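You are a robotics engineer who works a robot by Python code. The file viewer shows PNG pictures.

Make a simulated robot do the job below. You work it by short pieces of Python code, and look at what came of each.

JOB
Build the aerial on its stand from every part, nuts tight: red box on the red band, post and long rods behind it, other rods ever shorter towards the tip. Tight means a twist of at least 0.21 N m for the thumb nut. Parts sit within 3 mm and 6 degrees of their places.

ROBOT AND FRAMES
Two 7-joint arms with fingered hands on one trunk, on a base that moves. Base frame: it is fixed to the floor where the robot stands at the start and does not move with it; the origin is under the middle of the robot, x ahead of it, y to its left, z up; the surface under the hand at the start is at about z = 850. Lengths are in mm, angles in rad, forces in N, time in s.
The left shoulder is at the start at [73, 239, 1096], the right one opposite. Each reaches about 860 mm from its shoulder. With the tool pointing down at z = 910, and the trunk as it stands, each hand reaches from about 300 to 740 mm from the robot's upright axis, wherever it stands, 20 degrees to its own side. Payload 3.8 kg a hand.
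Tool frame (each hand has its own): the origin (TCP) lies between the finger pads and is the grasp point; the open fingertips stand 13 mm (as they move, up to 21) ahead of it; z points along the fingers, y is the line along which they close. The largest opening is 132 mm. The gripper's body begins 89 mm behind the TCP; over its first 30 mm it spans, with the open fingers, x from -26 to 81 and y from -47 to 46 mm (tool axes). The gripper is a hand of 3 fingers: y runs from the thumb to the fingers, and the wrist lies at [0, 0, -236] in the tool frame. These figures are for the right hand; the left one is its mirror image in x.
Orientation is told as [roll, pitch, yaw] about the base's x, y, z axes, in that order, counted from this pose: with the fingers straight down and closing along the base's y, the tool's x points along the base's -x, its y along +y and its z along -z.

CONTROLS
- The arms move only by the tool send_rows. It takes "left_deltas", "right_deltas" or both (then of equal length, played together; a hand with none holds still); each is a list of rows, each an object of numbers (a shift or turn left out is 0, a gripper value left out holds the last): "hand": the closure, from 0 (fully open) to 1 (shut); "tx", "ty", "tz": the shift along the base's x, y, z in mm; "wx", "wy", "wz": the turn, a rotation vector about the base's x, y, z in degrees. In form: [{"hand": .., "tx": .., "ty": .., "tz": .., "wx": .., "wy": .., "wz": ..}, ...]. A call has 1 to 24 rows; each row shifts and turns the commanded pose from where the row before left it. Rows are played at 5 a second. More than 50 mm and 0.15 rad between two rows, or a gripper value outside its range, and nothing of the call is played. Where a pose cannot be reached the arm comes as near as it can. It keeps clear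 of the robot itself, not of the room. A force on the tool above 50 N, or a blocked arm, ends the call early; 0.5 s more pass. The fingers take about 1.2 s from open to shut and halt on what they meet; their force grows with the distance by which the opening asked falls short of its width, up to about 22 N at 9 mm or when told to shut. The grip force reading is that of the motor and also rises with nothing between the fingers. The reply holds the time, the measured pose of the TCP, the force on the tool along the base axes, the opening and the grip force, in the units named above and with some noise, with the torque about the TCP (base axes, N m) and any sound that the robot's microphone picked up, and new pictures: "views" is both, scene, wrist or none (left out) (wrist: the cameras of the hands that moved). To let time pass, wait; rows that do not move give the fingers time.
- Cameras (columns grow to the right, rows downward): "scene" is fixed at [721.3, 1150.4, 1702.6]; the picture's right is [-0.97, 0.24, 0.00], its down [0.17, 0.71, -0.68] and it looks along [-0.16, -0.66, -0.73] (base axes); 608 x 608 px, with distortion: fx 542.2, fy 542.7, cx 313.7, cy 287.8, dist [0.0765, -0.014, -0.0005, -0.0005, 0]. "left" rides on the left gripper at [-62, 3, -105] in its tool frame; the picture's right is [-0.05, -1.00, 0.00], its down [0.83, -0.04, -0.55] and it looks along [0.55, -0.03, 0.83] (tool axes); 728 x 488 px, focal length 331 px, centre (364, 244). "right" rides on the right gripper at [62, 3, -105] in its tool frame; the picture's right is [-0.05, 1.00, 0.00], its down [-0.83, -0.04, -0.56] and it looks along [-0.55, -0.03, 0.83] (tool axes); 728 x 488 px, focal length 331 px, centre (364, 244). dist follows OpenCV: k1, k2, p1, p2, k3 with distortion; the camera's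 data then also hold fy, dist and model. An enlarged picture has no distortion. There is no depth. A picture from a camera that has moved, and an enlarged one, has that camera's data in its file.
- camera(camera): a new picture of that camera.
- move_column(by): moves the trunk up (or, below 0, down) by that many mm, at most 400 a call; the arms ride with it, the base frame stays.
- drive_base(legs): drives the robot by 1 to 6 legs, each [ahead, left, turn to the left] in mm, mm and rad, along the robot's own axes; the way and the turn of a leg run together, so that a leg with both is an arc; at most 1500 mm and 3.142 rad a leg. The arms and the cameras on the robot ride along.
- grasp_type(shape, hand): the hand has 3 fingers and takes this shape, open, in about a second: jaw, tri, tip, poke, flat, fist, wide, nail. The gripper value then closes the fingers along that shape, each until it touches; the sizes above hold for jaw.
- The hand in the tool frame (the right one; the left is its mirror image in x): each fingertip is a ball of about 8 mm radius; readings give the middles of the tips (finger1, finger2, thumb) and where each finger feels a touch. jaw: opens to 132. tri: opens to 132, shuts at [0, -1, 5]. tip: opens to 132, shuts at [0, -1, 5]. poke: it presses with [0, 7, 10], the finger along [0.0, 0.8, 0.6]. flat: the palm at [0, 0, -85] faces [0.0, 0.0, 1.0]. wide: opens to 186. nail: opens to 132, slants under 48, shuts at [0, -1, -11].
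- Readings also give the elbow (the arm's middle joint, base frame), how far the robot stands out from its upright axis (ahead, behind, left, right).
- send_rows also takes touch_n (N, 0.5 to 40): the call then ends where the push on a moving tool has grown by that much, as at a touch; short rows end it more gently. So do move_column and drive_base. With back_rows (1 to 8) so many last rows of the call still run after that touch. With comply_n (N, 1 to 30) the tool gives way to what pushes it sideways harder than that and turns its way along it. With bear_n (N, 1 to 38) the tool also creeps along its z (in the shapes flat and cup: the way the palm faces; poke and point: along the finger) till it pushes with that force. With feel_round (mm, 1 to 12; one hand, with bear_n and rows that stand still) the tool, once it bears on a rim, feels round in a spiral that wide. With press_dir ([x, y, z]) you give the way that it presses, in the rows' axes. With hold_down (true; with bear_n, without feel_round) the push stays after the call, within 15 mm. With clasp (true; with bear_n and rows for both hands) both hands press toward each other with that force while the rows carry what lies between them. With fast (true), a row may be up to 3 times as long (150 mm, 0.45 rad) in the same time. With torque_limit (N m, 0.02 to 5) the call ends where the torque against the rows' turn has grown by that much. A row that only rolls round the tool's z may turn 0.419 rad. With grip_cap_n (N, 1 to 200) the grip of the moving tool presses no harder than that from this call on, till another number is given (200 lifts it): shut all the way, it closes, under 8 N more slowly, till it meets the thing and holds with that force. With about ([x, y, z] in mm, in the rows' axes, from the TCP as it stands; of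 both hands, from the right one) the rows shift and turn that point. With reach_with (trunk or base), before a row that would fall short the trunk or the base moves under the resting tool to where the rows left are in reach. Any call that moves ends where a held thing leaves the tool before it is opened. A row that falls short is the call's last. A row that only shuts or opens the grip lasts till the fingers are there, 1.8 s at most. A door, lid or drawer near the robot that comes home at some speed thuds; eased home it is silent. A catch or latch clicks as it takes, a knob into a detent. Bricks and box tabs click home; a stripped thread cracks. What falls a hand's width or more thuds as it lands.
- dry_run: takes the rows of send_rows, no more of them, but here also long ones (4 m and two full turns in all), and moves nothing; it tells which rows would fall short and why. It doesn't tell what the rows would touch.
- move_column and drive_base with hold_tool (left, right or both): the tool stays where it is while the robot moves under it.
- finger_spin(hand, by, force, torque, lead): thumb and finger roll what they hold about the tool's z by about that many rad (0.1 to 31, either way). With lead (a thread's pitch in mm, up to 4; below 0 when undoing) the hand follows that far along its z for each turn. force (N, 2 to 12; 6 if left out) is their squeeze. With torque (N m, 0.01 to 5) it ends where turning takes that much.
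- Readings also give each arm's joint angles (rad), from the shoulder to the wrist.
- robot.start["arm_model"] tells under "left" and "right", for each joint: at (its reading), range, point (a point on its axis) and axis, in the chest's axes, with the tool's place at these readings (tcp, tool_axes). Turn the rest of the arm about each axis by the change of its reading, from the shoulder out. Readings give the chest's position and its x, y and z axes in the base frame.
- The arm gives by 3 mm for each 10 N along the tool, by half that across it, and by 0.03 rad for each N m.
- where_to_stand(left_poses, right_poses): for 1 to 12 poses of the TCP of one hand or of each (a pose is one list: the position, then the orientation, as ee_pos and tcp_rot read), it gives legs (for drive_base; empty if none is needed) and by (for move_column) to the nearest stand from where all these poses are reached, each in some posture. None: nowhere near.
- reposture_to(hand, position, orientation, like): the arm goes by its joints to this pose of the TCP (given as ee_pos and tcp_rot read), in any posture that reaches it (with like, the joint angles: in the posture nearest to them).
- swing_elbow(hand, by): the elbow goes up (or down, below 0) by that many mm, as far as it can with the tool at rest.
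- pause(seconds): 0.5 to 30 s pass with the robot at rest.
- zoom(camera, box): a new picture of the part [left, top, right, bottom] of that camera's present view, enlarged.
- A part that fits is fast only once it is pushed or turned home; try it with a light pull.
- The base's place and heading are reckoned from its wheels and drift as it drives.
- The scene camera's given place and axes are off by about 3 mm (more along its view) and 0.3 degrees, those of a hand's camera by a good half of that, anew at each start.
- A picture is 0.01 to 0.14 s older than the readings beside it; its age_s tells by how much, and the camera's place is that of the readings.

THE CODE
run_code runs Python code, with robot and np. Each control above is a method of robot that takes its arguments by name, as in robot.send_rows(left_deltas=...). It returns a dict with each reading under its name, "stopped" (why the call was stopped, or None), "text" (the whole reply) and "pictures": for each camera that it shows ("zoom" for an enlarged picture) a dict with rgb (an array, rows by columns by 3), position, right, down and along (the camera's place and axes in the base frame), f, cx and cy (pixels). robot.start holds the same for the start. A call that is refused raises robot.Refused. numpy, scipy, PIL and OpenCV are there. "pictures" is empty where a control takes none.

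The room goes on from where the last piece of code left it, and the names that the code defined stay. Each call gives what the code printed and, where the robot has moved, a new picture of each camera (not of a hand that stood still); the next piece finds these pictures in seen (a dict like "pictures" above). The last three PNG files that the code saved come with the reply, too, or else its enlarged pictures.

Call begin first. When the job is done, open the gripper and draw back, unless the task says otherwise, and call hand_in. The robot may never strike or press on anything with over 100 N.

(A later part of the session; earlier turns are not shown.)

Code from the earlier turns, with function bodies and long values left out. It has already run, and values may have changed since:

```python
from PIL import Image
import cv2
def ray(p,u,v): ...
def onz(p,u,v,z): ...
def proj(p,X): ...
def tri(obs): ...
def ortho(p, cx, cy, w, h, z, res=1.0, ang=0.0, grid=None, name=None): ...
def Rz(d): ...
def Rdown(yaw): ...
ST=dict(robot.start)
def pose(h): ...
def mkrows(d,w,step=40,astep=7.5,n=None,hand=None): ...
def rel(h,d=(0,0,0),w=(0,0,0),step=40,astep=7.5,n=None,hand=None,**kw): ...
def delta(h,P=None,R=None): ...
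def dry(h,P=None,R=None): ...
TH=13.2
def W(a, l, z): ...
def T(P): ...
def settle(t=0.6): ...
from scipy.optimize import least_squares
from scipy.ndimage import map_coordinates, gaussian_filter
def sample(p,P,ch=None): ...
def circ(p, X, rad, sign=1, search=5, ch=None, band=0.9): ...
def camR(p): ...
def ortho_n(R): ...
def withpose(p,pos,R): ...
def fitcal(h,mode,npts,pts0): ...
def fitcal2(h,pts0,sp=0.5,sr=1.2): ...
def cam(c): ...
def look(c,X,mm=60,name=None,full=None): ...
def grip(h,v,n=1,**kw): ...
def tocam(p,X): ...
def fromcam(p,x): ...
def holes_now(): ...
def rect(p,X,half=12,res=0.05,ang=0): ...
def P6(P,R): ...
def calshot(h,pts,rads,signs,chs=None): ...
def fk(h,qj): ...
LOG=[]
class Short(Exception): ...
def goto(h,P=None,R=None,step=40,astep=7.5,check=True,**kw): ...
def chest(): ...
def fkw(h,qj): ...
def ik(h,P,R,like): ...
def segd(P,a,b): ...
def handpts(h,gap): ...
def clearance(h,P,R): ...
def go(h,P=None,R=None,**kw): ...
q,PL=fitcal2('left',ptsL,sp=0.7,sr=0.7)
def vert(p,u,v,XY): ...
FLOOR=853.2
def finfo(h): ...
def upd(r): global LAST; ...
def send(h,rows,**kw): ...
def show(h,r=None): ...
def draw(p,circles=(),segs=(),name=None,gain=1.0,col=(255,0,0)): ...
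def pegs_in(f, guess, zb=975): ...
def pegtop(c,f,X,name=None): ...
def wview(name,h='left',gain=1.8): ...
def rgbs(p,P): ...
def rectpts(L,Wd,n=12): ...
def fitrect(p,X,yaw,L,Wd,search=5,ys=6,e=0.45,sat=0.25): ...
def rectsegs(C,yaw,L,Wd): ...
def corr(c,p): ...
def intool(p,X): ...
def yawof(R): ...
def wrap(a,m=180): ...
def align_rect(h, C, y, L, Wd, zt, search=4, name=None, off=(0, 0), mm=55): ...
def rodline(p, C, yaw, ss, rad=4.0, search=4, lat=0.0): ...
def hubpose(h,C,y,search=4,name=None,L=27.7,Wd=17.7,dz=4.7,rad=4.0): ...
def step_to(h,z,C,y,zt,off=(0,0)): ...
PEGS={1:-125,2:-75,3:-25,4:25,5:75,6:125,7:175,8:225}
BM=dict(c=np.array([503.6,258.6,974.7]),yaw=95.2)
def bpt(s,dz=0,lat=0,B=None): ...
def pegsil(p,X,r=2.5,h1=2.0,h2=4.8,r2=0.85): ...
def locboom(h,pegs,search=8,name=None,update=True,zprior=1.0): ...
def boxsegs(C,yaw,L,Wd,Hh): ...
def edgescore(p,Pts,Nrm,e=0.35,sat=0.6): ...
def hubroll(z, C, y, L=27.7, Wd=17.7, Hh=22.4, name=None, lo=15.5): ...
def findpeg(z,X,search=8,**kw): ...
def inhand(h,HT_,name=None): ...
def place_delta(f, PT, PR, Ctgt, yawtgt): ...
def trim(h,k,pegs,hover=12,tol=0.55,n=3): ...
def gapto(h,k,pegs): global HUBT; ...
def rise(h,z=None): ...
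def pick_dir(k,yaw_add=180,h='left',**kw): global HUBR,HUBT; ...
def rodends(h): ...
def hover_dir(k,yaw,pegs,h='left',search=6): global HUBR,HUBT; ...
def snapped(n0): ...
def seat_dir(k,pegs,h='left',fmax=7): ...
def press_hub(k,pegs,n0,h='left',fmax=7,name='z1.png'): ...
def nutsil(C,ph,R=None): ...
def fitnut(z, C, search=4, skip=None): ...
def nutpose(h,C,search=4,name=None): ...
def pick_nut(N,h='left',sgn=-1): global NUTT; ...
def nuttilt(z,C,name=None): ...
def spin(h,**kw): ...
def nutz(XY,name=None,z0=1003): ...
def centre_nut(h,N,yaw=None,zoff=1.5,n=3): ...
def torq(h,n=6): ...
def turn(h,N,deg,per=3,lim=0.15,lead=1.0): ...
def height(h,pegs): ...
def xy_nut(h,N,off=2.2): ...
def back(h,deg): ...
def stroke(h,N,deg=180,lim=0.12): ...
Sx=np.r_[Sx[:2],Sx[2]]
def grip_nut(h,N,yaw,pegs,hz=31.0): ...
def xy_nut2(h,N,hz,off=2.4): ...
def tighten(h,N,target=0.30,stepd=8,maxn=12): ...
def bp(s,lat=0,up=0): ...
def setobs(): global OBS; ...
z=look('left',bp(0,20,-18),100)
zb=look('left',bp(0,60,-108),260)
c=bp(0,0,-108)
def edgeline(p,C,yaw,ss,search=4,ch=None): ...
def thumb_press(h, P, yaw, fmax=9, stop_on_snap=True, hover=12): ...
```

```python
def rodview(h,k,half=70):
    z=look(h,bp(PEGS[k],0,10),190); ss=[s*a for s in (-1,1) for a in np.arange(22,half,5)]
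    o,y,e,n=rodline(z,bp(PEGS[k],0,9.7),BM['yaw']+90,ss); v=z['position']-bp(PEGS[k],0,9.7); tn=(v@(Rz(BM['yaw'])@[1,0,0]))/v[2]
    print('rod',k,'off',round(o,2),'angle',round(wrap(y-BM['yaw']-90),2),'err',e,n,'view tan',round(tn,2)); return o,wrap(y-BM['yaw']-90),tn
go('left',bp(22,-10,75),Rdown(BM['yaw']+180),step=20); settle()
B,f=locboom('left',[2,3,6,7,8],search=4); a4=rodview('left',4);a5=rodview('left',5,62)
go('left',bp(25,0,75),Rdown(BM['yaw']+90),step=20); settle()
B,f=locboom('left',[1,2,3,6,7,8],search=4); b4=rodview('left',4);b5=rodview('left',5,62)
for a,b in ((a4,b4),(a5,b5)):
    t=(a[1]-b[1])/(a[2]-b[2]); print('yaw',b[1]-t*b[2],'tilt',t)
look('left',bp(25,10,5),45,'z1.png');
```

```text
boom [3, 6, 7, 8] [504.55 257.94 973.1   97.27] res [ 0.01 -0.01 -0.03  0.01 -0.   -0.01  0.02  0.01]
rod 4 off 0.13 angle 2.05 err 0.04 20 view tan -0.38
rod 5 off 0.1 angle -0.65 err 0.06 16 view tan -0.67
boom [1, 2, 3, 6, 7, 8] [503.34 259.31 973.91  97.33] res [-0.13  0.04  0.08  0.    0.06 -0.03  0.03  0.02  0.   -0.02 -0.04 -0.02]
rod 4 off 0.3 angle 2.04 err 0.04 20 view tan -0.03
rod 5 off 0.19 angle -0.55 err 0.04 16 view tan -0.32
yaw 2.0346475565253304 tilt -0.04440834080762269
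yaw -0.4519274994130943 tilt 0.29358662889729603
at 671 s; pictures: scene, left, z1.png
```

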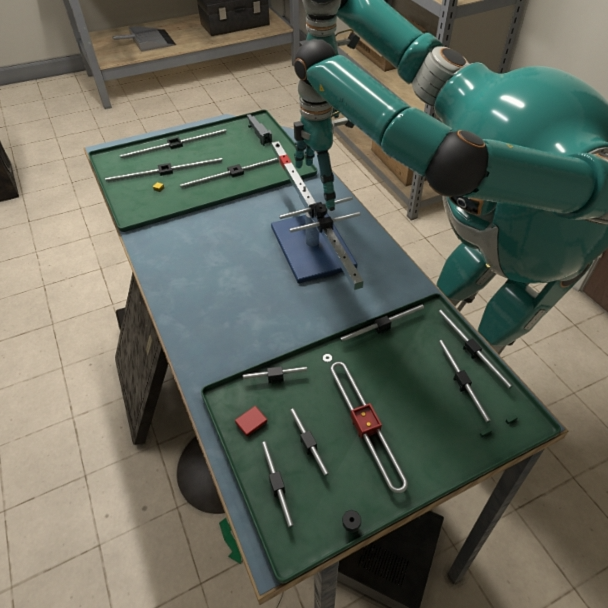

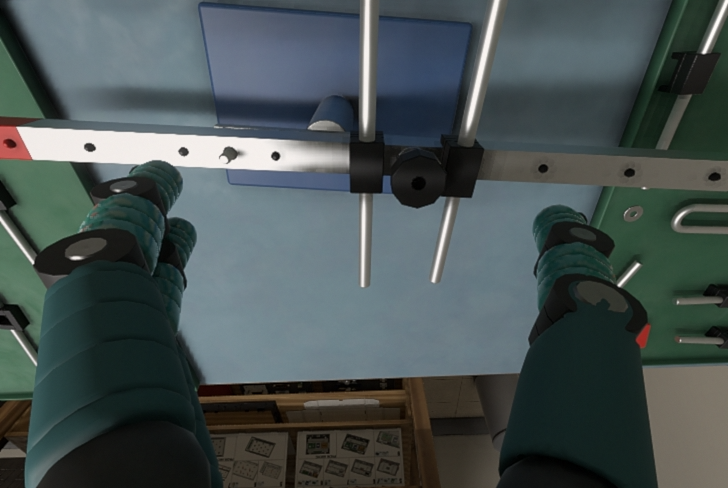

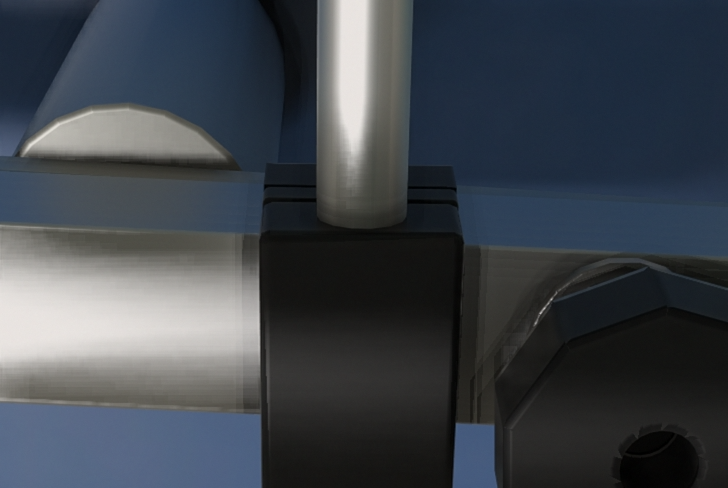

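```python
def boomskew(h):
    z=look(h,bp(0,20,-18),100); a=edgeline(z,bp(0,9,0),BM['yaw'],[-70,-62,-40,-35,-15,-10,-5,0,5,10],1.5)
    b=edgeline(z,bp(0,9.5,-23),BM['yaw'],[-58,-50,-42,-34,-26,-18,44,48,52,56],1.6); print('boom edge',a,'plate edge',b); return z
grip('left',1.0); go('left',bp(235,36,75),step=20); goto('left',bp(235,36,-4.5),step=10,touch_n=3); settle(); show('left')
u=Rz(BM['yaw'])@np.array([0,-1,0]); p0=pose('left')[0]
r=rel('left',u*12,step=0.7,touch_n=1.8); settle(1); show('left'); print((pose('left')[0]-p0)@u)
for i in range(4):
    r=send('left',[dict(tx=u[0]*0.8,ty=u[1]*0.8),{},{},{},{}]); show('left')
    if np.linalg.norm(r['left_mean force'])>6: break
look('scene',Sx,50,'z1.png');
```

```text
left pos [437.3 488.9 967. ] rpy [   0.3   -0.1 -172.8] F [ 0.17  0.39 -0.5 ] T [0.0, -0.01, 0.0] gap 0.0 gf 22.0
STOPPED: stopped in row 17 (left hand): the force on the tool changed by as much as was asked; the commanded pose now l
left pos [447.  490.  968.7] rpy [   0.3   -0.1 -172.8] F [-1.03  0.09  0.05] T [0.01, 0.04, -0.01] gap 0.0 gf 22.1
9.761066226432487
left pos [447.5 489.8 968.7] rpy [   0.3   -0.1 -172.8] F [-2.    0.2   0.08] T [-0.05, 0.01, 0.05] gap 0.0 gf 21.8
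left pos [448.7 489.2 969.6] rpy [   0.3   -0.1 -172.9] F [-2.61 -0.74  0.  ] T [-0.02, -0.01, 0.0] gap 0.0 gf 21.8
left pos [450.6 489.8 968.9] rpy [   0.3   -0.2 -172.9] F [-3.98 -0.86 -0.12] T [0.03, -0.05, -0.08] gap 0.0 gf 22.2
left pos [450.6 489.8 968.9] rpy [   0.3   -0.2 -172.9] F [-3.67 -0.61 -0.06] T [-0.02, -0.04, -0.04] gap 0.0 gf 22.2
at 692 s; pictures: scene, left, z1.png
```

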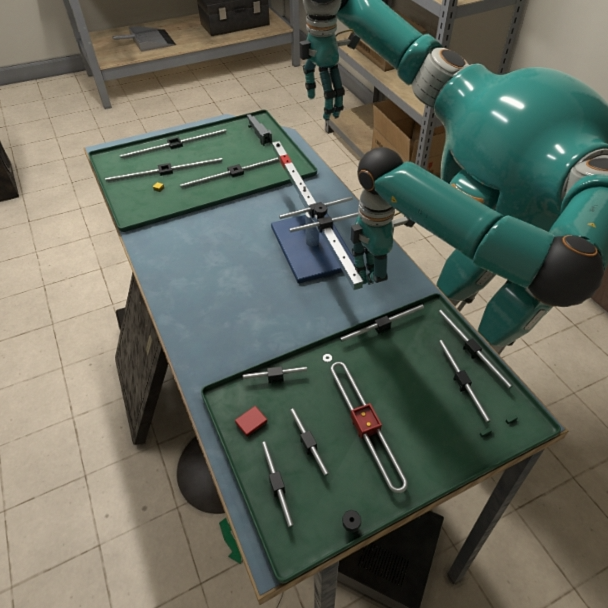

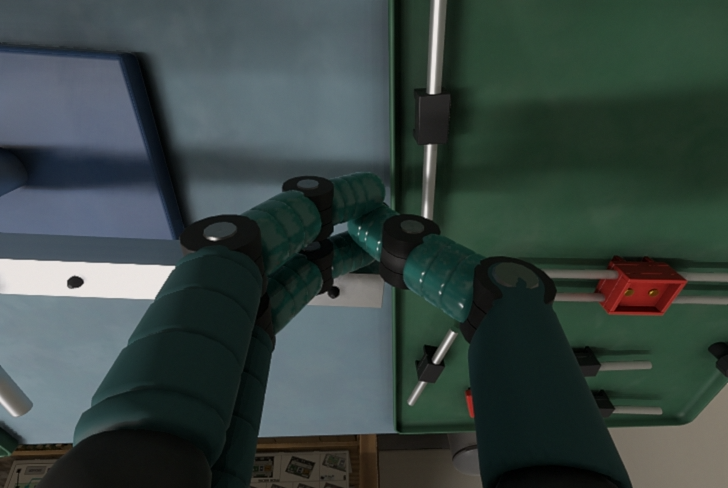

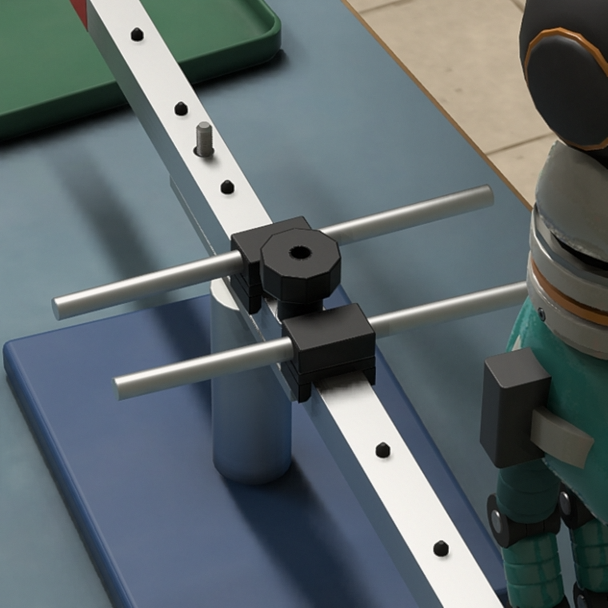

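```python
for i in range(3):
    r=send('left',[dict(tx=u[0]*0.8,ty=u[1]*0.8),{},{},{},{}]); show('left')
    if np.linalg.norm(r['left_mean force'])>6.5: break
look('scene',Sx,50,'z1.png')
rel('left',-u*15,step=3); rel('left',(0,0,80),step=15); grip('left',0.0)
go('left',bp(0,30,72),step=25); settle(); B,f=locboom('left',[1,2,3,6,7,8],search=5)
z=boomskew('left'); c=bp(0,0,-18); ortho(z,c[0],c[1],160,50,c[2],0.14,np.radians(BM['yaw']-90),10,'z2.png');
```

```text
left pos [450.8 490.  968.3] rpy [   0.2   -0.3 -173. ] F [-5.58 -0.1   0.07] T [-0.01, 0.0, -0.03] gap 0.0 gf 21.7
left pos [450.8 490.  968.3] rpy [   0.2   -0.3 -173. ] F [-5.88 -0.26  0.34] T [0.0, -0.04, -0.03] gap 0.0 gf 22.2
left pos [450.  489.6 968.2] rpy [   0.2   -0.2 -173. ] F [-6.78 -0.41  1.58] T [-0.02, -0.03, -0.08] gap 0.0 gf 22.1
boom [2, 3, 7] [503.44 258.68 973.79  97.  ] res [-0.02  0.01  0.02 -0.01  0.    0.  ]
boom edge (np.float64(-0.05), np.float64(0.02), 0.0) plate edge (np.float64(-0.83), np.float64(-0.53), 0.01)
at 703 s; pictures: scene, left, z1.png, z2.png
```

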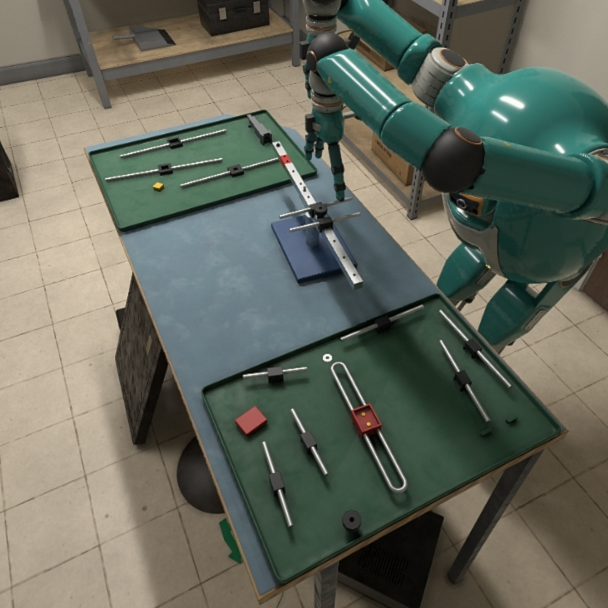

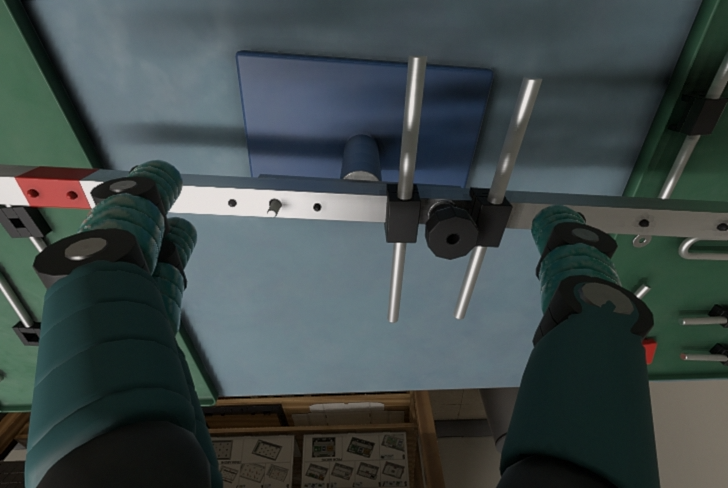

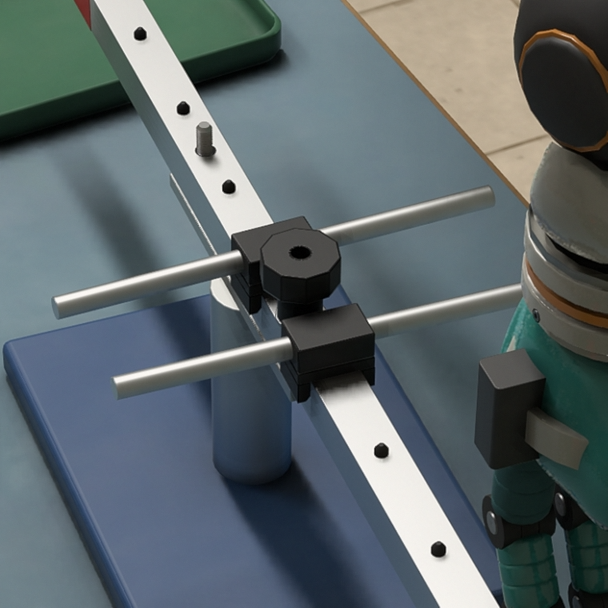

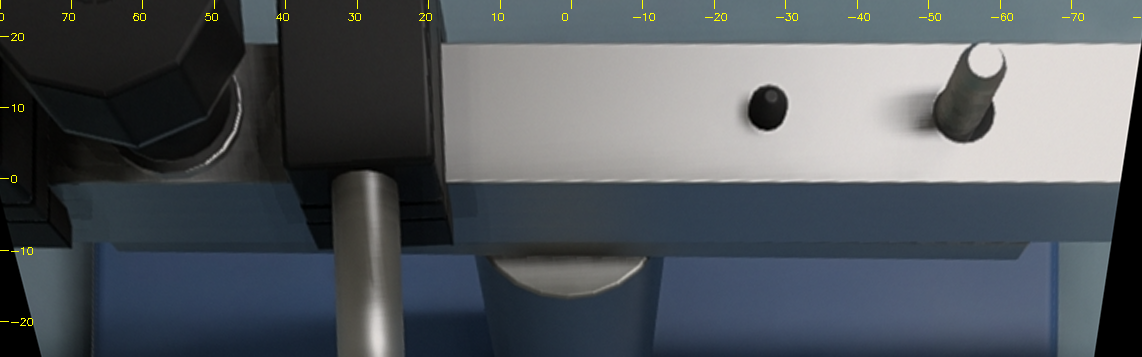

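```python
setobs()
DB=(PL[0]+PL[1])/2; ydip=np.degrees(np.arctan2(*(PL[1]-PL[0])[1::-1])); print(DB,ydip)
go('left',np.r_[DB[:2],1050]); go('left',np.r_[(DB+Rz(ydip)@[0,70,0])[:2],945],Rdown(ydip+90)); settle()
da=look('left',DB-[0,0,8],65,'z1.png')
go('left',np.r_[(DB+Rz(ydip)@[-50,0,0])[:2],945],Rdown(ydip+180)); settle()
db=look('left',DB-[0,0,8],65,'z2.png')
```

```text
[523.54 723.27 878.89] 98.31977231168332
at 711 s; pictures: scene, left, z1.png, z2.png
```

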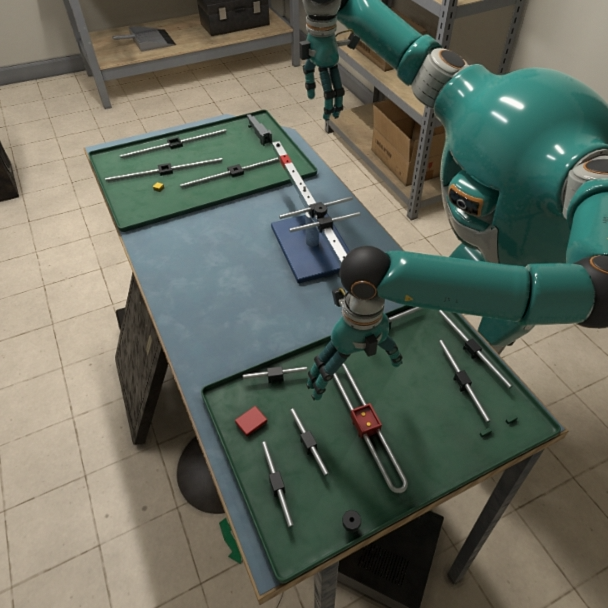

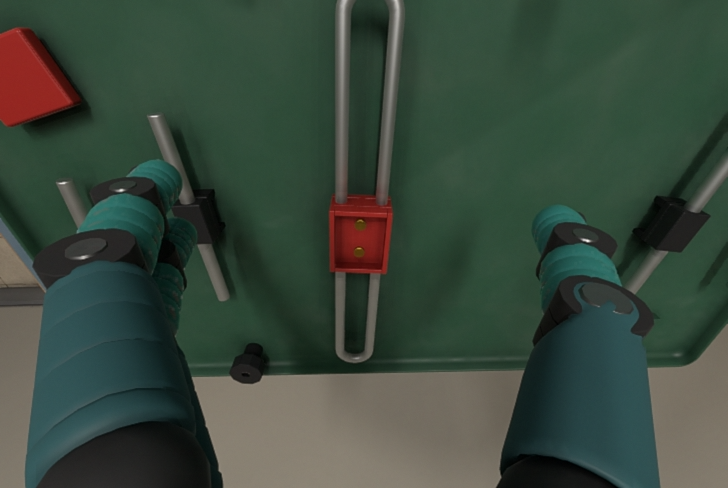

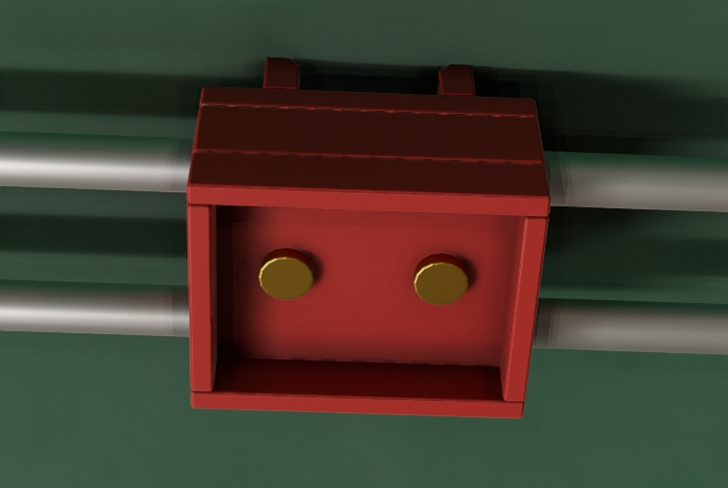

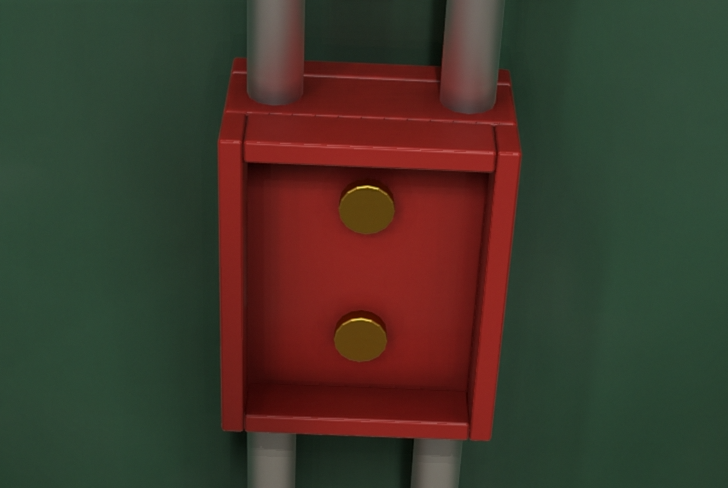

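```python
C=[tri([(da,*a),(db,*b)]) for a,b in [((188,186),(520,154)),((550,198),(490,440)),((523,418),(222,430)),((191,408),(219,140)),((202,88),(509,70)),((286,277),(367,210))]]
for c in C: print(c)
print([round(np.linalg.norm(C[i][0]-C[(i+1)%4][0]),2) for i in range(4)])
Cd=np.mean([c[0] for c in C[:4]],0); print(Cd)
for uv in ((266,58),(298,59),(439,65),(473,66)): print(Rz(ydip).T@(onz(da,*uv,FLOOR)-Cd))
print(Rz(ydip).T@(onz(db,275,0,871)-Cd),Rz(ydip).T@(onz(db,474,0,871)-Cd))
z=look('right',bp(-205,0,0),100,'z1.png'); c=bp(-205)
ortho(z,c[0],c[1],130,50,c[2],0.12,np.radians(BM['yaw']-90),10,'z2.png');
```

```text
(array([509.11, 699.  , 884.4 ]), [0.04, 0.04])
(array([502.65, 742.21, 884.29]), [0.02, 0.02])
(array([538.17, 747.63, 884.1 ]), [0.03, 0.03])
(array([544.44, 704.04, 884.38]), [0.05, 0.05])
(array([509.04, 698.82, 862.02]), [0.0, 0.0])
(array([524.92, 713.34, 878.78]), [0.03, 0.03])
[np.float64(43.69), np.float64(35.93), np.float64(44.04), np.float64(35.68)]
[523.59 723.22 884.29]
[-14.09  17.69 -31.09]
[ -9.75  17.73 -31.09]
[  9.48  17.68 -31.09]
[ 14.12  17.74 -31.09]
[-34.25 -12.11 -13.29] [-35.41  11.91 -13.29]
at 711 s; pictures: z1.png, z2.png
```

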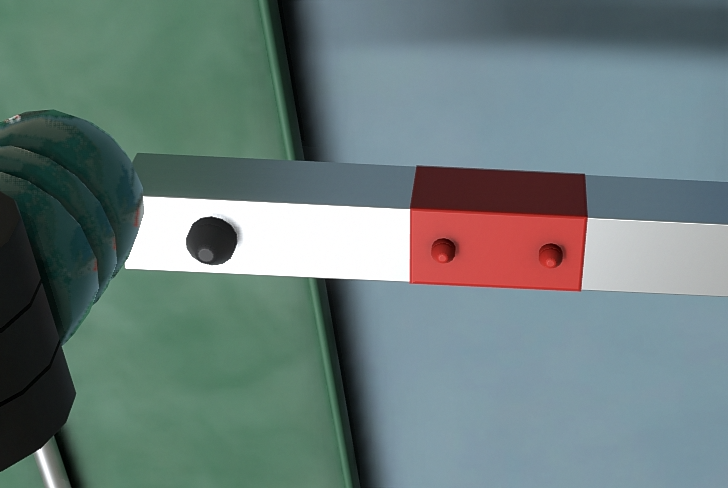

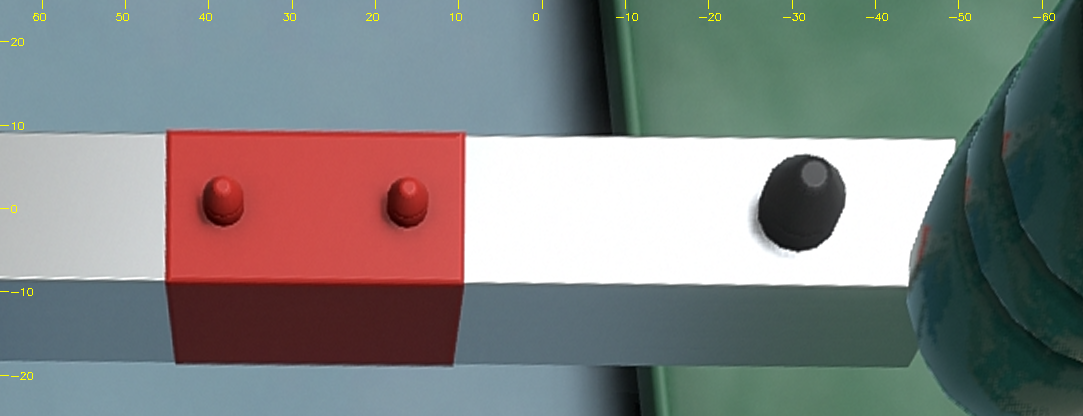

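```python
def dippose(h,C,y,search=4,name=None):
    f=cam(h); z=look(h,C-[0,0,6],75,full=f); C2,y2,s=fitrect(z,C,y,43.8,35.8,search=search,ys=4,sat=0.6,e=0.35)
    zr=look(h,C2,150,full=f); ss=[s_*k for s_ in (-1,1) for k in (30,36,42,48,54,60,66,72)]
    a=rodline(zr,C2-[0,0,13],y2,ss,3.5,3,lat=12);b=rodline(zr,C2-[0,0,13],y2,ss,3.5,3,lat=-12); good=[x[1] for x in (a,b) if x[2]<0.2]
    y3=np.mean(good) if good else y2
    C2,_,s=fitrect(z,C2,y3,43.8,35.8,search=0.5,ys=0,sat=0.6,e=0.35)
    if name: draw(z,segs=rectsegs(C2,y3,43.8,35.8),name=name,gain=1.5,col=(0,255,255))
    print('box',C2,round(y2,1),round(y3,2),s,np.round(a,2),np.round(b,2),'in tool',intool(z,C2),'dyaw',round(wrap(y3-yawof(z['tool'][1])),2)); return C2,y3,z,s
DT=884.3; h='left'
grip('left',0.65); C=Cd.copy(); go('left',np.r_[C[:2],930],Rdown(ydip+180)); settle(); show('left')
C,y,z,s=dippose(h,C,ydip,3); d,w=step_to(h,z,C,y,903); rel(h,d,w,step=10); settle()
C,y,z,s=dippose(h,C,y,2); d,w=step_to(h,z,C,y,DT-2); rel(h,d*[1,1,0],w); r=rel(h,d*[0,0,1],step=3,touch_n=4); settle()
C,y,z,s=dippose(h,C,y,2); d,w=step_to(h,z,C,y,DT-2); print(d,w)
if np.abs(d).max()>0.9: rel(h,d*0.7,w,n=2); settle()
send(h,[dict(hand=1.0)],grip_cap_n=200); settle(); show(h); finfo(h)
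C,y,z,s=dippose(h,C,y,2); DIPT=intool(z,C)
rel(h,(0,0,40),step=8); settle(); show(h)
def dip_inhand(h,PT,name='z1.png'):
    p,R=cam(h)['tool']; C,y,z,s=dippose(h,p+R@PT,yawof(R),1.5); Rb=hubroll(z,C,y,43.8,35.8,22.3,name=name,lo=13); p,R=z['tool']; return intool(z,C),R.T@Rb
DIPT,DIPR=dip_inhand(h,DIPT)
```

```text
left pos [523.1 723.2 930.1] rpy [  0.2  -0.1 -81.6] F [0.11 0.06 0.52] T [-0.01, -0.01, 0.01] gap 45.3 gf 0.0
box [524.19 720.52 884.29] 98.2 98.24 0.75 [-0.   98.22  0.   14.  ] [-0.17 98.27  0.01 13.  ] in tool [-2.45  0.47 46.05] dyaw -0.25
box [523.29 720.42 884.29] 98.4 98.22 0.79 [-0.11 98.22  0.02 14.  ] [-0.23 98.21  0.02 13.  ] in tool [-0.14  0.32 18.73] dyaw -0.21
box [523.59 721.62 884.29] 98.1 98.21 0.79 [-0.03 98.3   0.02 14.  ] [-0.   98.12  0.1  13.  ] in tool [ 0.39  0.17 -1.75] dyaw -0.3
[ 0.1   0.41 -0.24] [0. 0. 0.]
left pos [523.2 721.2 881.2] rpy [  0.2  -0.2 -81.5] F [-0.07 -0.32 -0.18] T [0.02, 0.02, 0.0] gap 31.1 gf 22.3
  tips [[-11.5, 23.6, 5.3], [12.4, 25.0, 4.3], [0.1, -23.0, 3.7]] touch [[-10.4, 19.2, 4.9], [12.0, 19.0, 5.8], [0.4, -17.2, 4.1]]
box [524.39 722.02 884.29] 97.8 98.2 0.79 [ 0.21 98.21  0.02 14.  ] [ 0.03 98.2   0.02 13.  ] in tool [ 0.67  1.03 -2.05] dyaw -0.3
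left pos [523.8 721.4 922.3] rpy [  0.2  -0.2 -81.4] F [ 0.15  0.4  -0.91] T [-0.01, 0.03, 0.0] gap 31.1 gf 21.8
box [524.77 721.66 924.55] -81.9 -81.78 0.77 [ -0.11 -81.78   0.03  13.  ] [ -0.38 -81.78   0.02  14.  ] in tool [ 0.67  1.03 -2.05] dyaw -0.3
roll 2.2 0.23
at 723 s; pictures: scene, left, z1.png
```

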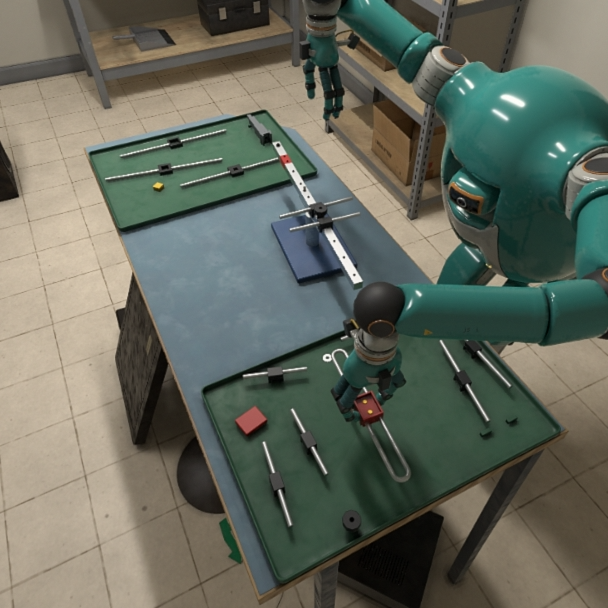

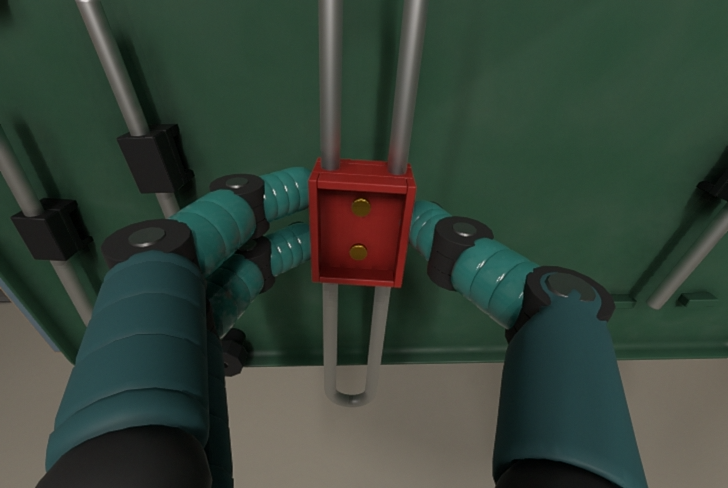

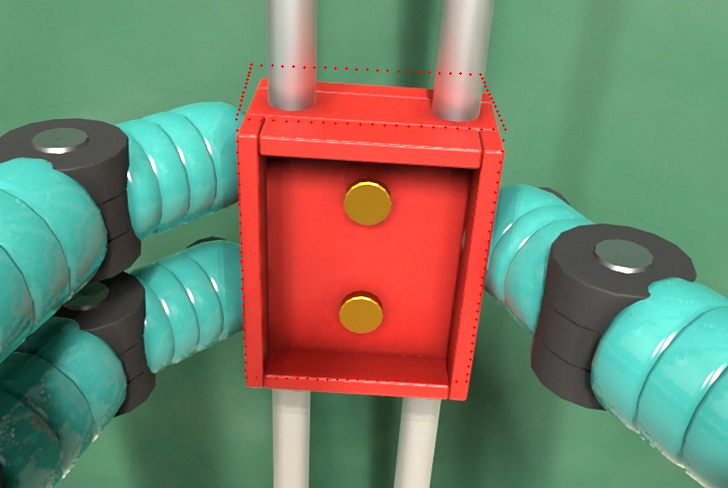

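```python
def dippose(h,C,y,search=4,name=None):
    f=cam(h); z=look(h,C-[0,0,6],75,full=f); u=Rz(y)@[1,0,0]
    t=[circ(z,C+u*s*10-[0,0,5.5],3.45,-1,search=search,ch=(0,1,0),band=0.6) for s in (-1,1)]
    C2=(t[0][0]+t[1][0])/2+[0,0,5.5]
    zr=look(h,C2,150,full=f); ss=[s_*k for s_ in (-1,1) for k in (30,36,42,48,54,60,66,72)]
    a=rodline(zr,C2-[0,0,13],y,ss,3.5,3,lat=12);b=rodline(zr,C2-[0,0,13],y,ss,3.5,3,lat=-12); good=[x[1] for x in (a,b) if x[2]<0.2]
    y3=np.mean(good) if good else y
    if name: draw(z,segs=rectsegs(C2,y3,43.8,35.8),name=name,gain=1.5,col=(0,255,255))
    print('box',C2,round(y3,2),'terminals',round(np.linalg.norm(t[0][0]-t[1][0]),2),t[0][2:],t[1][2:],'rod offs',round(a[0],2),round(b[0],2),'in tool',intool(z,C2)); return C2,y3,z,min(t[0][3],t[1][3])
def dip_inhand(h,PT,name='z1.png'):
    p,R=cam(h)['tool']; C,y,z,s=dippose(h,p+R@PT,yawof(R),3); Rb=hubroll(z,C,y,43.8,35.8,22.3,name=name,lo=13); p,R=z['tool']; return intool(z,C),R.T@Rb
DIPT,DIPR=dip_inhand('left',DIPT+[2.4,0,0])
rise('left',1070)
print(T(pose('right')[0]))
goto('right',pose('right')[0]+W(-70,-110,20),step=30)
go('left',W(600,480,1070),Rdown(TH+180),step=30)
r=upd(robot.drive_base(legs=[[0,-170,0]])); print(r['stopped'],r['robot x, y, heading']); settle(); show('left'); print(T(pose('left')[0]),T(pose('right')[0]))
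```

```text
box [524.25 724.48 924.54] -81.77 terminals 20.22 (0.031041911279916956, 0.8523379608789424) (0.028604765851006686, 0.8096852967117865) rod offs -0.02 -0.29 in tool [ 3.54  0.94 -2.05]
roll -1.0 0.88
[ 447.53  -24.95 1099.6 ]
None [65.7, 100.3, 0.231]
left pos [ 514.2  439.9 1069.6] rpy [   0.1    0.  -166.8] F [-0.07  0.04 -0.56] T [0.02, 0.03, -0.02] gap 31.0 gf 22.3
[ 601.07  310.86 1069.6 ] [ 375.5  -303.57 1121.5 ]
at 731 s; pictures: scene, right, left, z1.png
```

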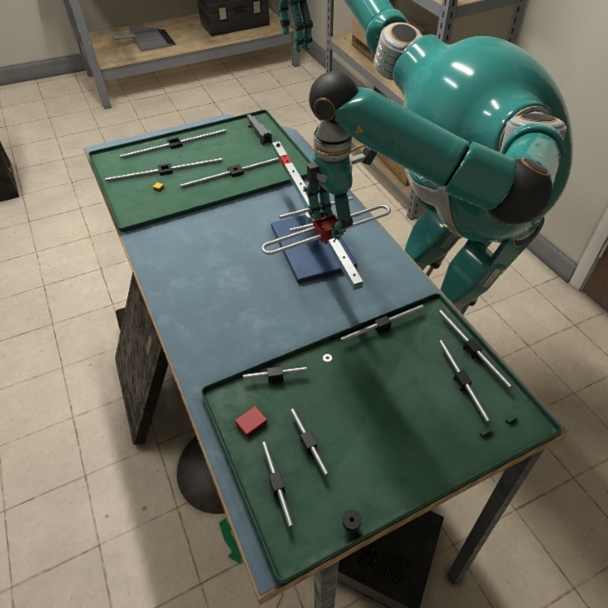

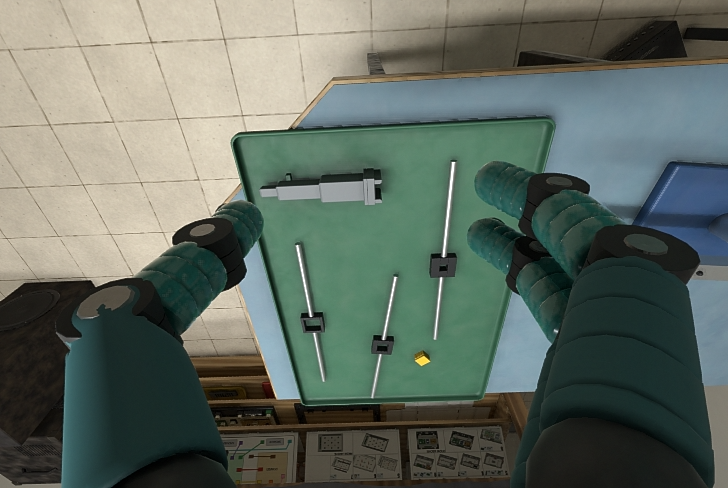

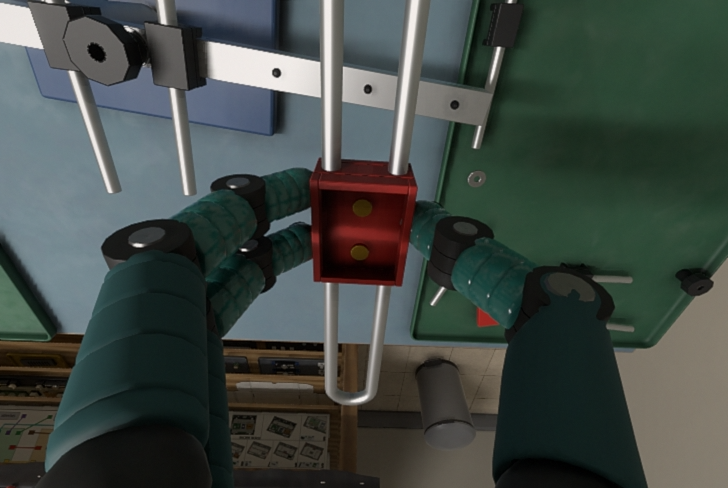

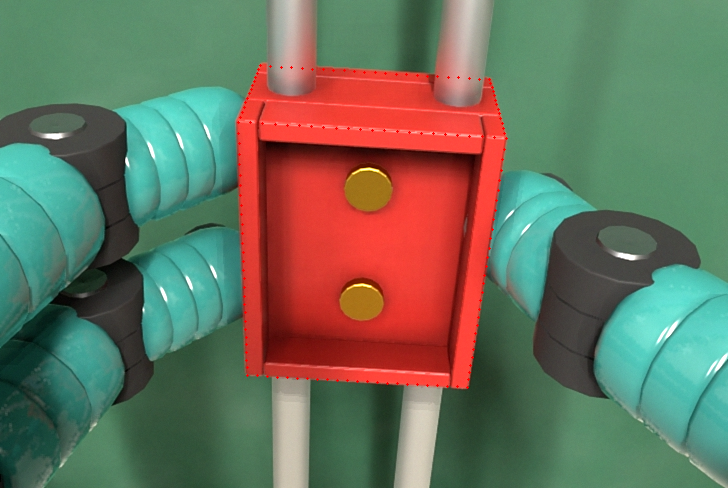

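```python
B,f=locboom('left',[6,7,8],search=10); setobs()
go('left',bp(-178,12,105),Rdown(BM['yaw']+90),step=25); settle(); print(ST['left_joint angles'])
B,f=locboom('left',[1,2,3],search=8,name='z3.png')
z=look('left',bp(-205),80); c=bp(-205)
ortho(z,c[0],c[1],130,50,c[2],0.12,np.radians(BM['yaw']-90),10,'z2.png');
BIG=dict(r=5.0,h1=3.0,h2=8.0,r2=1.6)
zb=look('left',bp(-236),35); uv,sc,fr,E=findpeg(zb,bp(-236),4,**BIG); print(Rz(BM['yaw']).T@(onz(zb,*uv,BM['c'][2])-BM['c']),sc,fr)
im=zb['rgb'].copy()
for u_,v_ in E: cv2.circle(im,(int(round(u_)),int(round(v_))),1,(255,0,0),-1)
Image.fromarray(im).save('z1.png')
```

```text
boom [6, 7, 8] [503.34 258.69 973.85  96.9 ] res [ 0.05  0.   -0.17 -0.02  0.09  0.03]
[2.454, 0.384, -1.269, 1.225, 1.972, -1.747, -0.25]
boom [1, 2, 3] [503.   258.29 973.66  96.94] res [-0.02 -0.02 -0.    0.03  0.02 -0.  ]
[-235.92    0.07    0.  ] 0.8958550083912732 1.0
at 735 s; pictures: scene, left, z3.png, z2.png, z1.png
```

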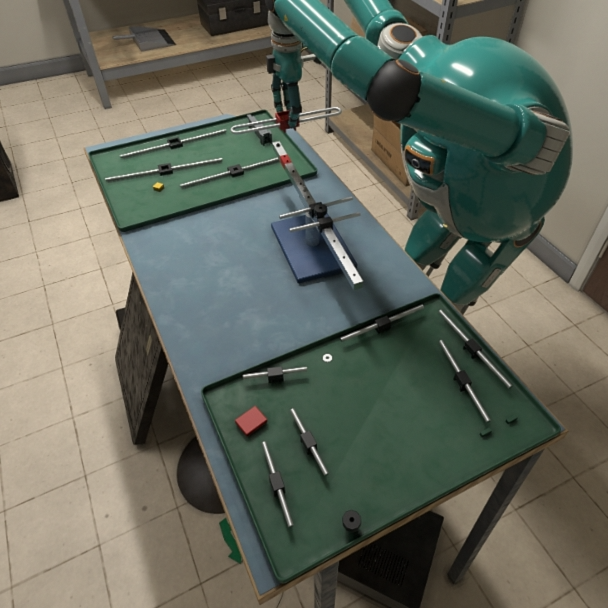

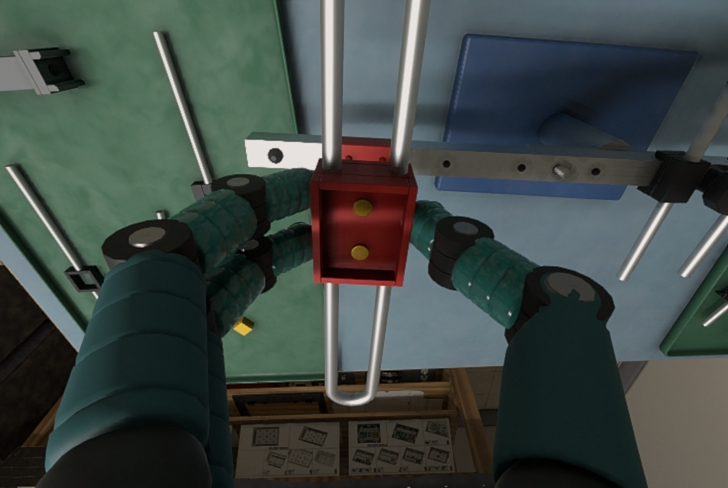

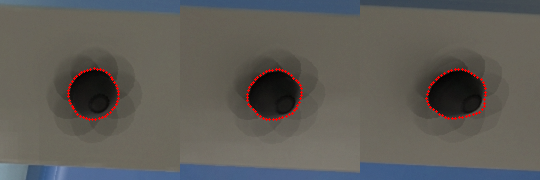

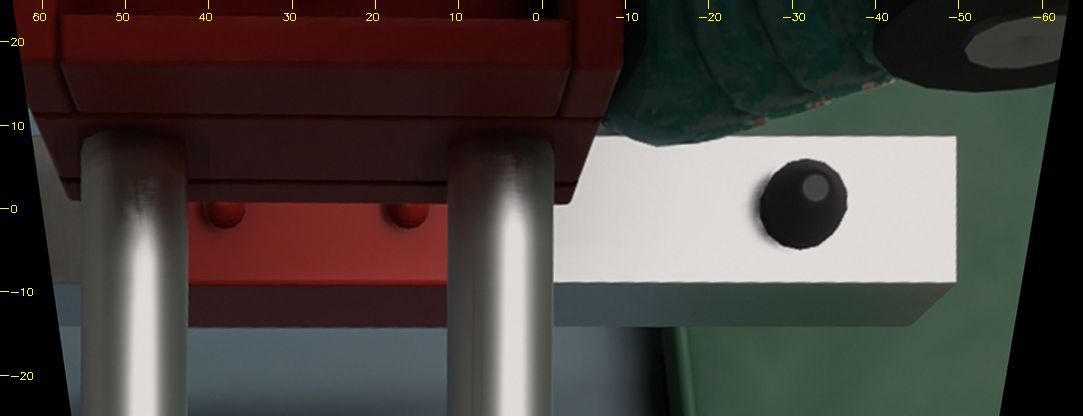

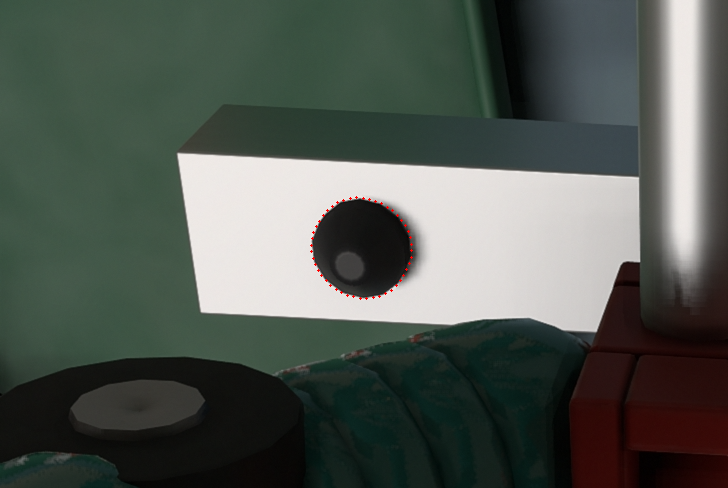

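```python
PEG0=-236.0
def locboom(h,pegs,search=8,name=None,update=True,zprior=1.0):
    f=cam(h); obs=[]; tiles=[]; PS=dict(PEGS); PS[0]=PEG0
    for k in pegs:
        X=bpt(PS[k]); uv=proj(f,X)
        if not(8<uv[0]<720 and 8<uv[1]<480): continue
        z=look(h,X,35,full=f); uvm,sc,fr,E=findpeg(z,X,search,**(BIG if k==0 else dict(h2=4.8)))
        ok=fr>0.85 and sc>0.3
        im=np.clip(z['rgb']*1.3,0,255).astype(np.uint8).copy()
        for u,v in E: cv2.circle(im,(int(round(u)),int(round(v))),1,(255,0,0) if ok else (255,255,0),-1)
        u0=int(np.clip(uvm[0]-90,0,728-180));v0=int(np.clip(uvm[1]-90,0,488-180)); tiles.append(im[v0:v0+180,u0:u0+180])
        if ok: obs.append((k,z,uvm))
    if name and tiles: Image.fromarray(np.hstack(tiles)).save(name)
    if len(obs)<2: raise Short('too few pegs %s'%[o[0] for o in obs])
    def res(q):
        B=dict(c=q[:3],yaw=q[3]); o=[]
        for k,z,uv in obs:
            X=bpt(PS[k],B=B); o+=list((proj(z,X)-uv)*((X-z['position'])@z['along'])/z['f'])
        return np.r_[o,(q[2]-973.6)*0.1/zprior]
    s=least_squares(res,np.r_[BM['c'],BM['yaw']],loss='soft_l1',f_scale=0.2)
    print('boom',[o[0] for o in obs],s.x,'max res',np.abs(s.fun[:-1]).max().round(2))
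    if np.abs(s.fun[:-1]).max()>0.7: raise Short('pegs do not fit')
    B=dict(c=s.x[:3],yaw=s.x[3])
    if update: BM.update(B)
    return B,f
def trim2(h,PT,PR,s,up,pegs,tol=0.55,n=3):
    for i in range(n):
        B,f=locboom(h,pegs,search=3)
        d,w=place_delta(f,PT,PR,bp(s,0,up),BM['yaw']+90); print('trim',d,w)
        w[np.abs(w)<0.6]=0
        if np.linalg.norm(d[:2])<tol and not w.any(): return d
        rel(h,d*[1,1,0],w,n=2); settle()
    return d
h='left'; DIPT,DIPR=dip_inhand(h,DIPT)
B,f=locboom(h,[0,1,2,3],search=3); d,w=place_delta(f,DIPT,DIPR,bp(-178,0,35.5),BM['yaw']+90); print(d,w)
rel(h,d*[1,1,0]+[0,0,-10],w,step=10); r=rel(h,[0,0,d[2]+10],step=5,touch_n=4); settle()
d=trim2(h,DIPT,DIPR,-178,35.5,[0,1,2,3]); n0=len(LOG); z0=pose(h)[0][2]
r=rel(h,(0,0,-18),step=1,touch_n=5); show(h); finfo(h); print('went',pose(h)[0][2]-z0,'expected',d[2]-13,snapped(n0))
look('scene',bp(-178,0,10),80,'z2.png');
```

```text
box [ 516.97   77.84 1080.61] -173.3 terminals 20.35 (0.029464548408000057, 0.984626517001447) (0.031184040222250076, 0.9069938989603759) rod offs 0.03 -0.13 in tool [ 3.59  0.32 -2.05]
roll -0.4 0.99
boom [0, 1, 2, 3] [503.06 258.34 973.55  96.92] max res 0.03
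[  7.53   3.77 -71.56] [-0.4  -0.05  0.21]
boom [1, 2, 3] [502.4  258.69 973.82  96.79] max res 0.04
trim [ 0.35  0.7  -0.62] [ 0.07 -0.29  0.16]
boom [1, 2, 3] [501.67 258.32 974.01  96.91] max res 0.03
trim [-0.01 -0.34 -0.03] [-0.06 -0.22  0.12]
  > heard : snap
STOPPED: stopped in row 18 (left hand): the force on the tool changed by as much as was asked; the commanded pose now l
left pos [520.2  82.7 993.6] rpy [   0.5    0.1 -173. ] F [ 0.5 -0.9  0.8] T [0.01, 0.03, 0.0] gap 30.9 gf 22.3
  tips [[-11.4, 22.9, 4.8], [12.2, 23.3, 5.3], [-0.3, -23.8, 3.8]] touch [[-10.7, 17.7, 4.4], [11.6, 17.8, 5.3], [0.7, -17.6, 4.1]]
went -13.699999999999932 expected -13.032622260847575 True
at 746 s; pictures: scene, left, z1.png, z2.png
```

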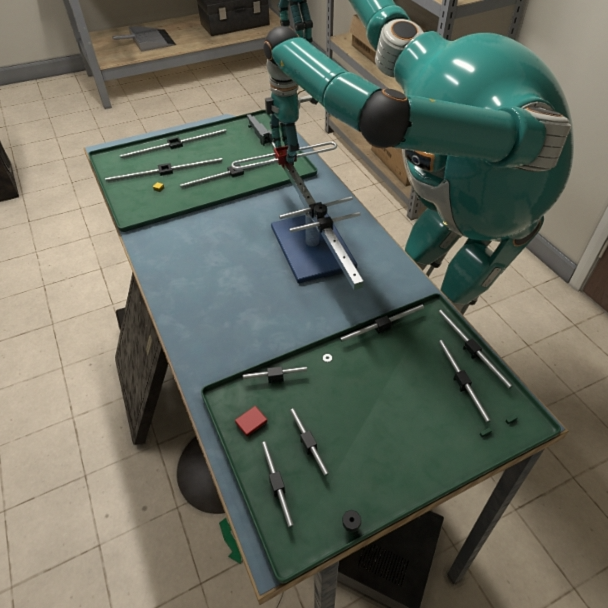

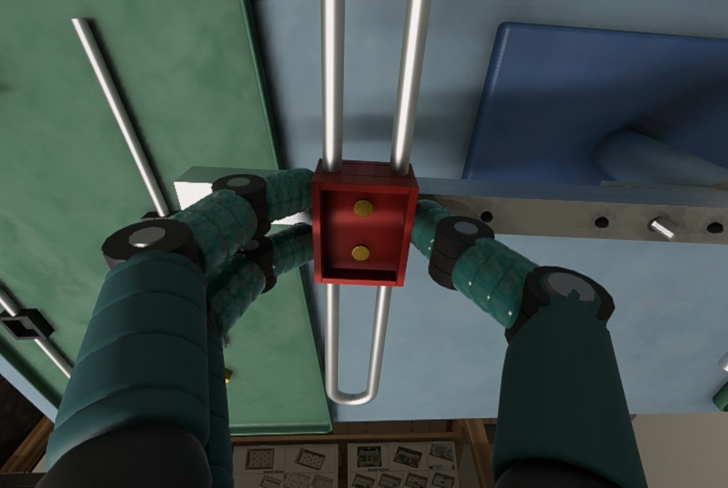

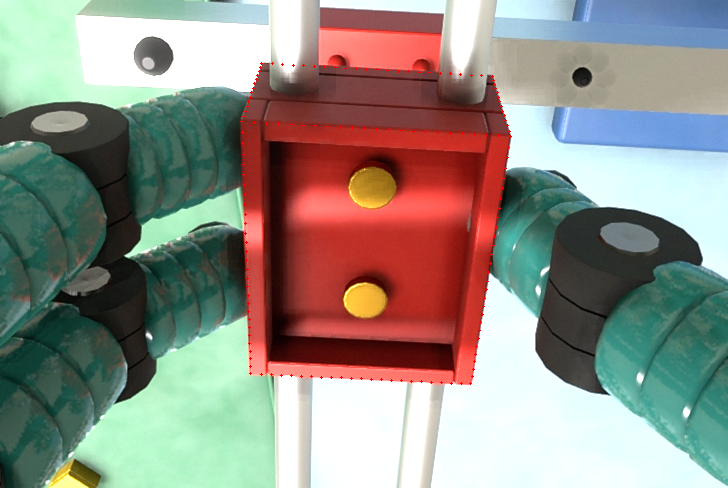

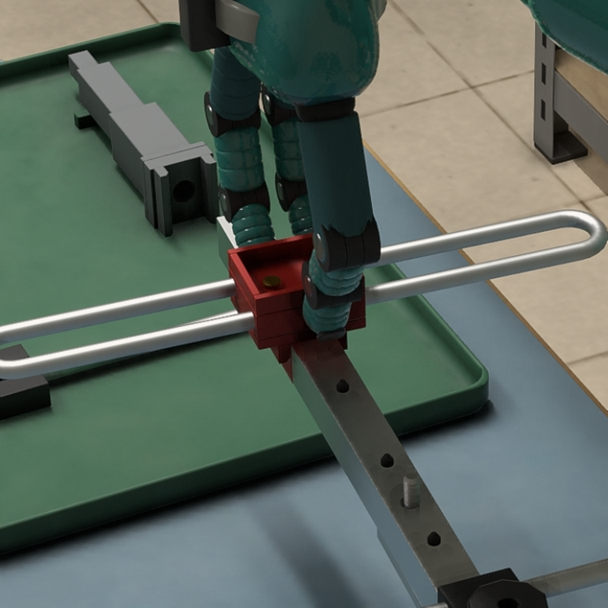

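```python
grip(h,0.66,2); settle(); show(h); rel(h,(0,0,45),step=6); settle()
B,f=locboom(h,[0,1,2,3],search=3)
C,y,z,s=dippose(h,bp(-178,0,22.5),BM['yaw']+90,3,'z1.png'); print(Rz(BM['yaw']).T@(C-bp(-178,0,22.5)),wrap(y-BM['yaw']-90))
EXTRA=[(bp(-178+s_,-135,10),bp(-178+s_,135,10),8) for s_ in (-12,12)]+[(bp(-178,-10,15),bp(-178,10,15),22)]; setobs()
rise(h,1070)
s=cam('scene'); 
def onl(p,u,v,l):
    o,d=ray(p,u,v); n=W(0,1,0); return T(o+d*(l-o@n)/(d@n))
for uv in [(403,140),(407,165),(412,190),(420,215),(418,240),(403,120)]: print(uv,onl(s,*uv,83))
print(T(np.r_[ST['robot x, y, heading'][:2],0]))
```

```text
left pos [520.9  82.5 993.2] rpy [   0.5    0.2 -173. ] F [-0.2  -0.19 -0.04] T [-0.01, 0.0, 0.01] gap 44.9 gf 0.1
boom [1, 2, 3] [502.19 257.89 974.44  97.1 ] max res 0.03
box [524.33  81.25 996.94] 186.73 terminals 20.17 (0.029943386560075558, 0.9511913941763745) (0.03012091382715676, 0.8503250376564413) rod offs 0.18 0.08 in tool [ 3.91  0.28 41.25]
[-0.03 -0.14  0.  ] -0.37055289359086885
(403, 140) [ 294.18   83.   1029.96]
(407, 165) [272.2   83.   957.24]
(412, 190) [244.83  83.   875.64]
(420, 215) [204.29  83.   780.85]
(418, 240) [194.81  83.   688.63]
(403, 120) [ 301.78   83.   1080.94]
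[85.7 86.   0. ]
at 751 s; pictures: scene, left, z1.png
```

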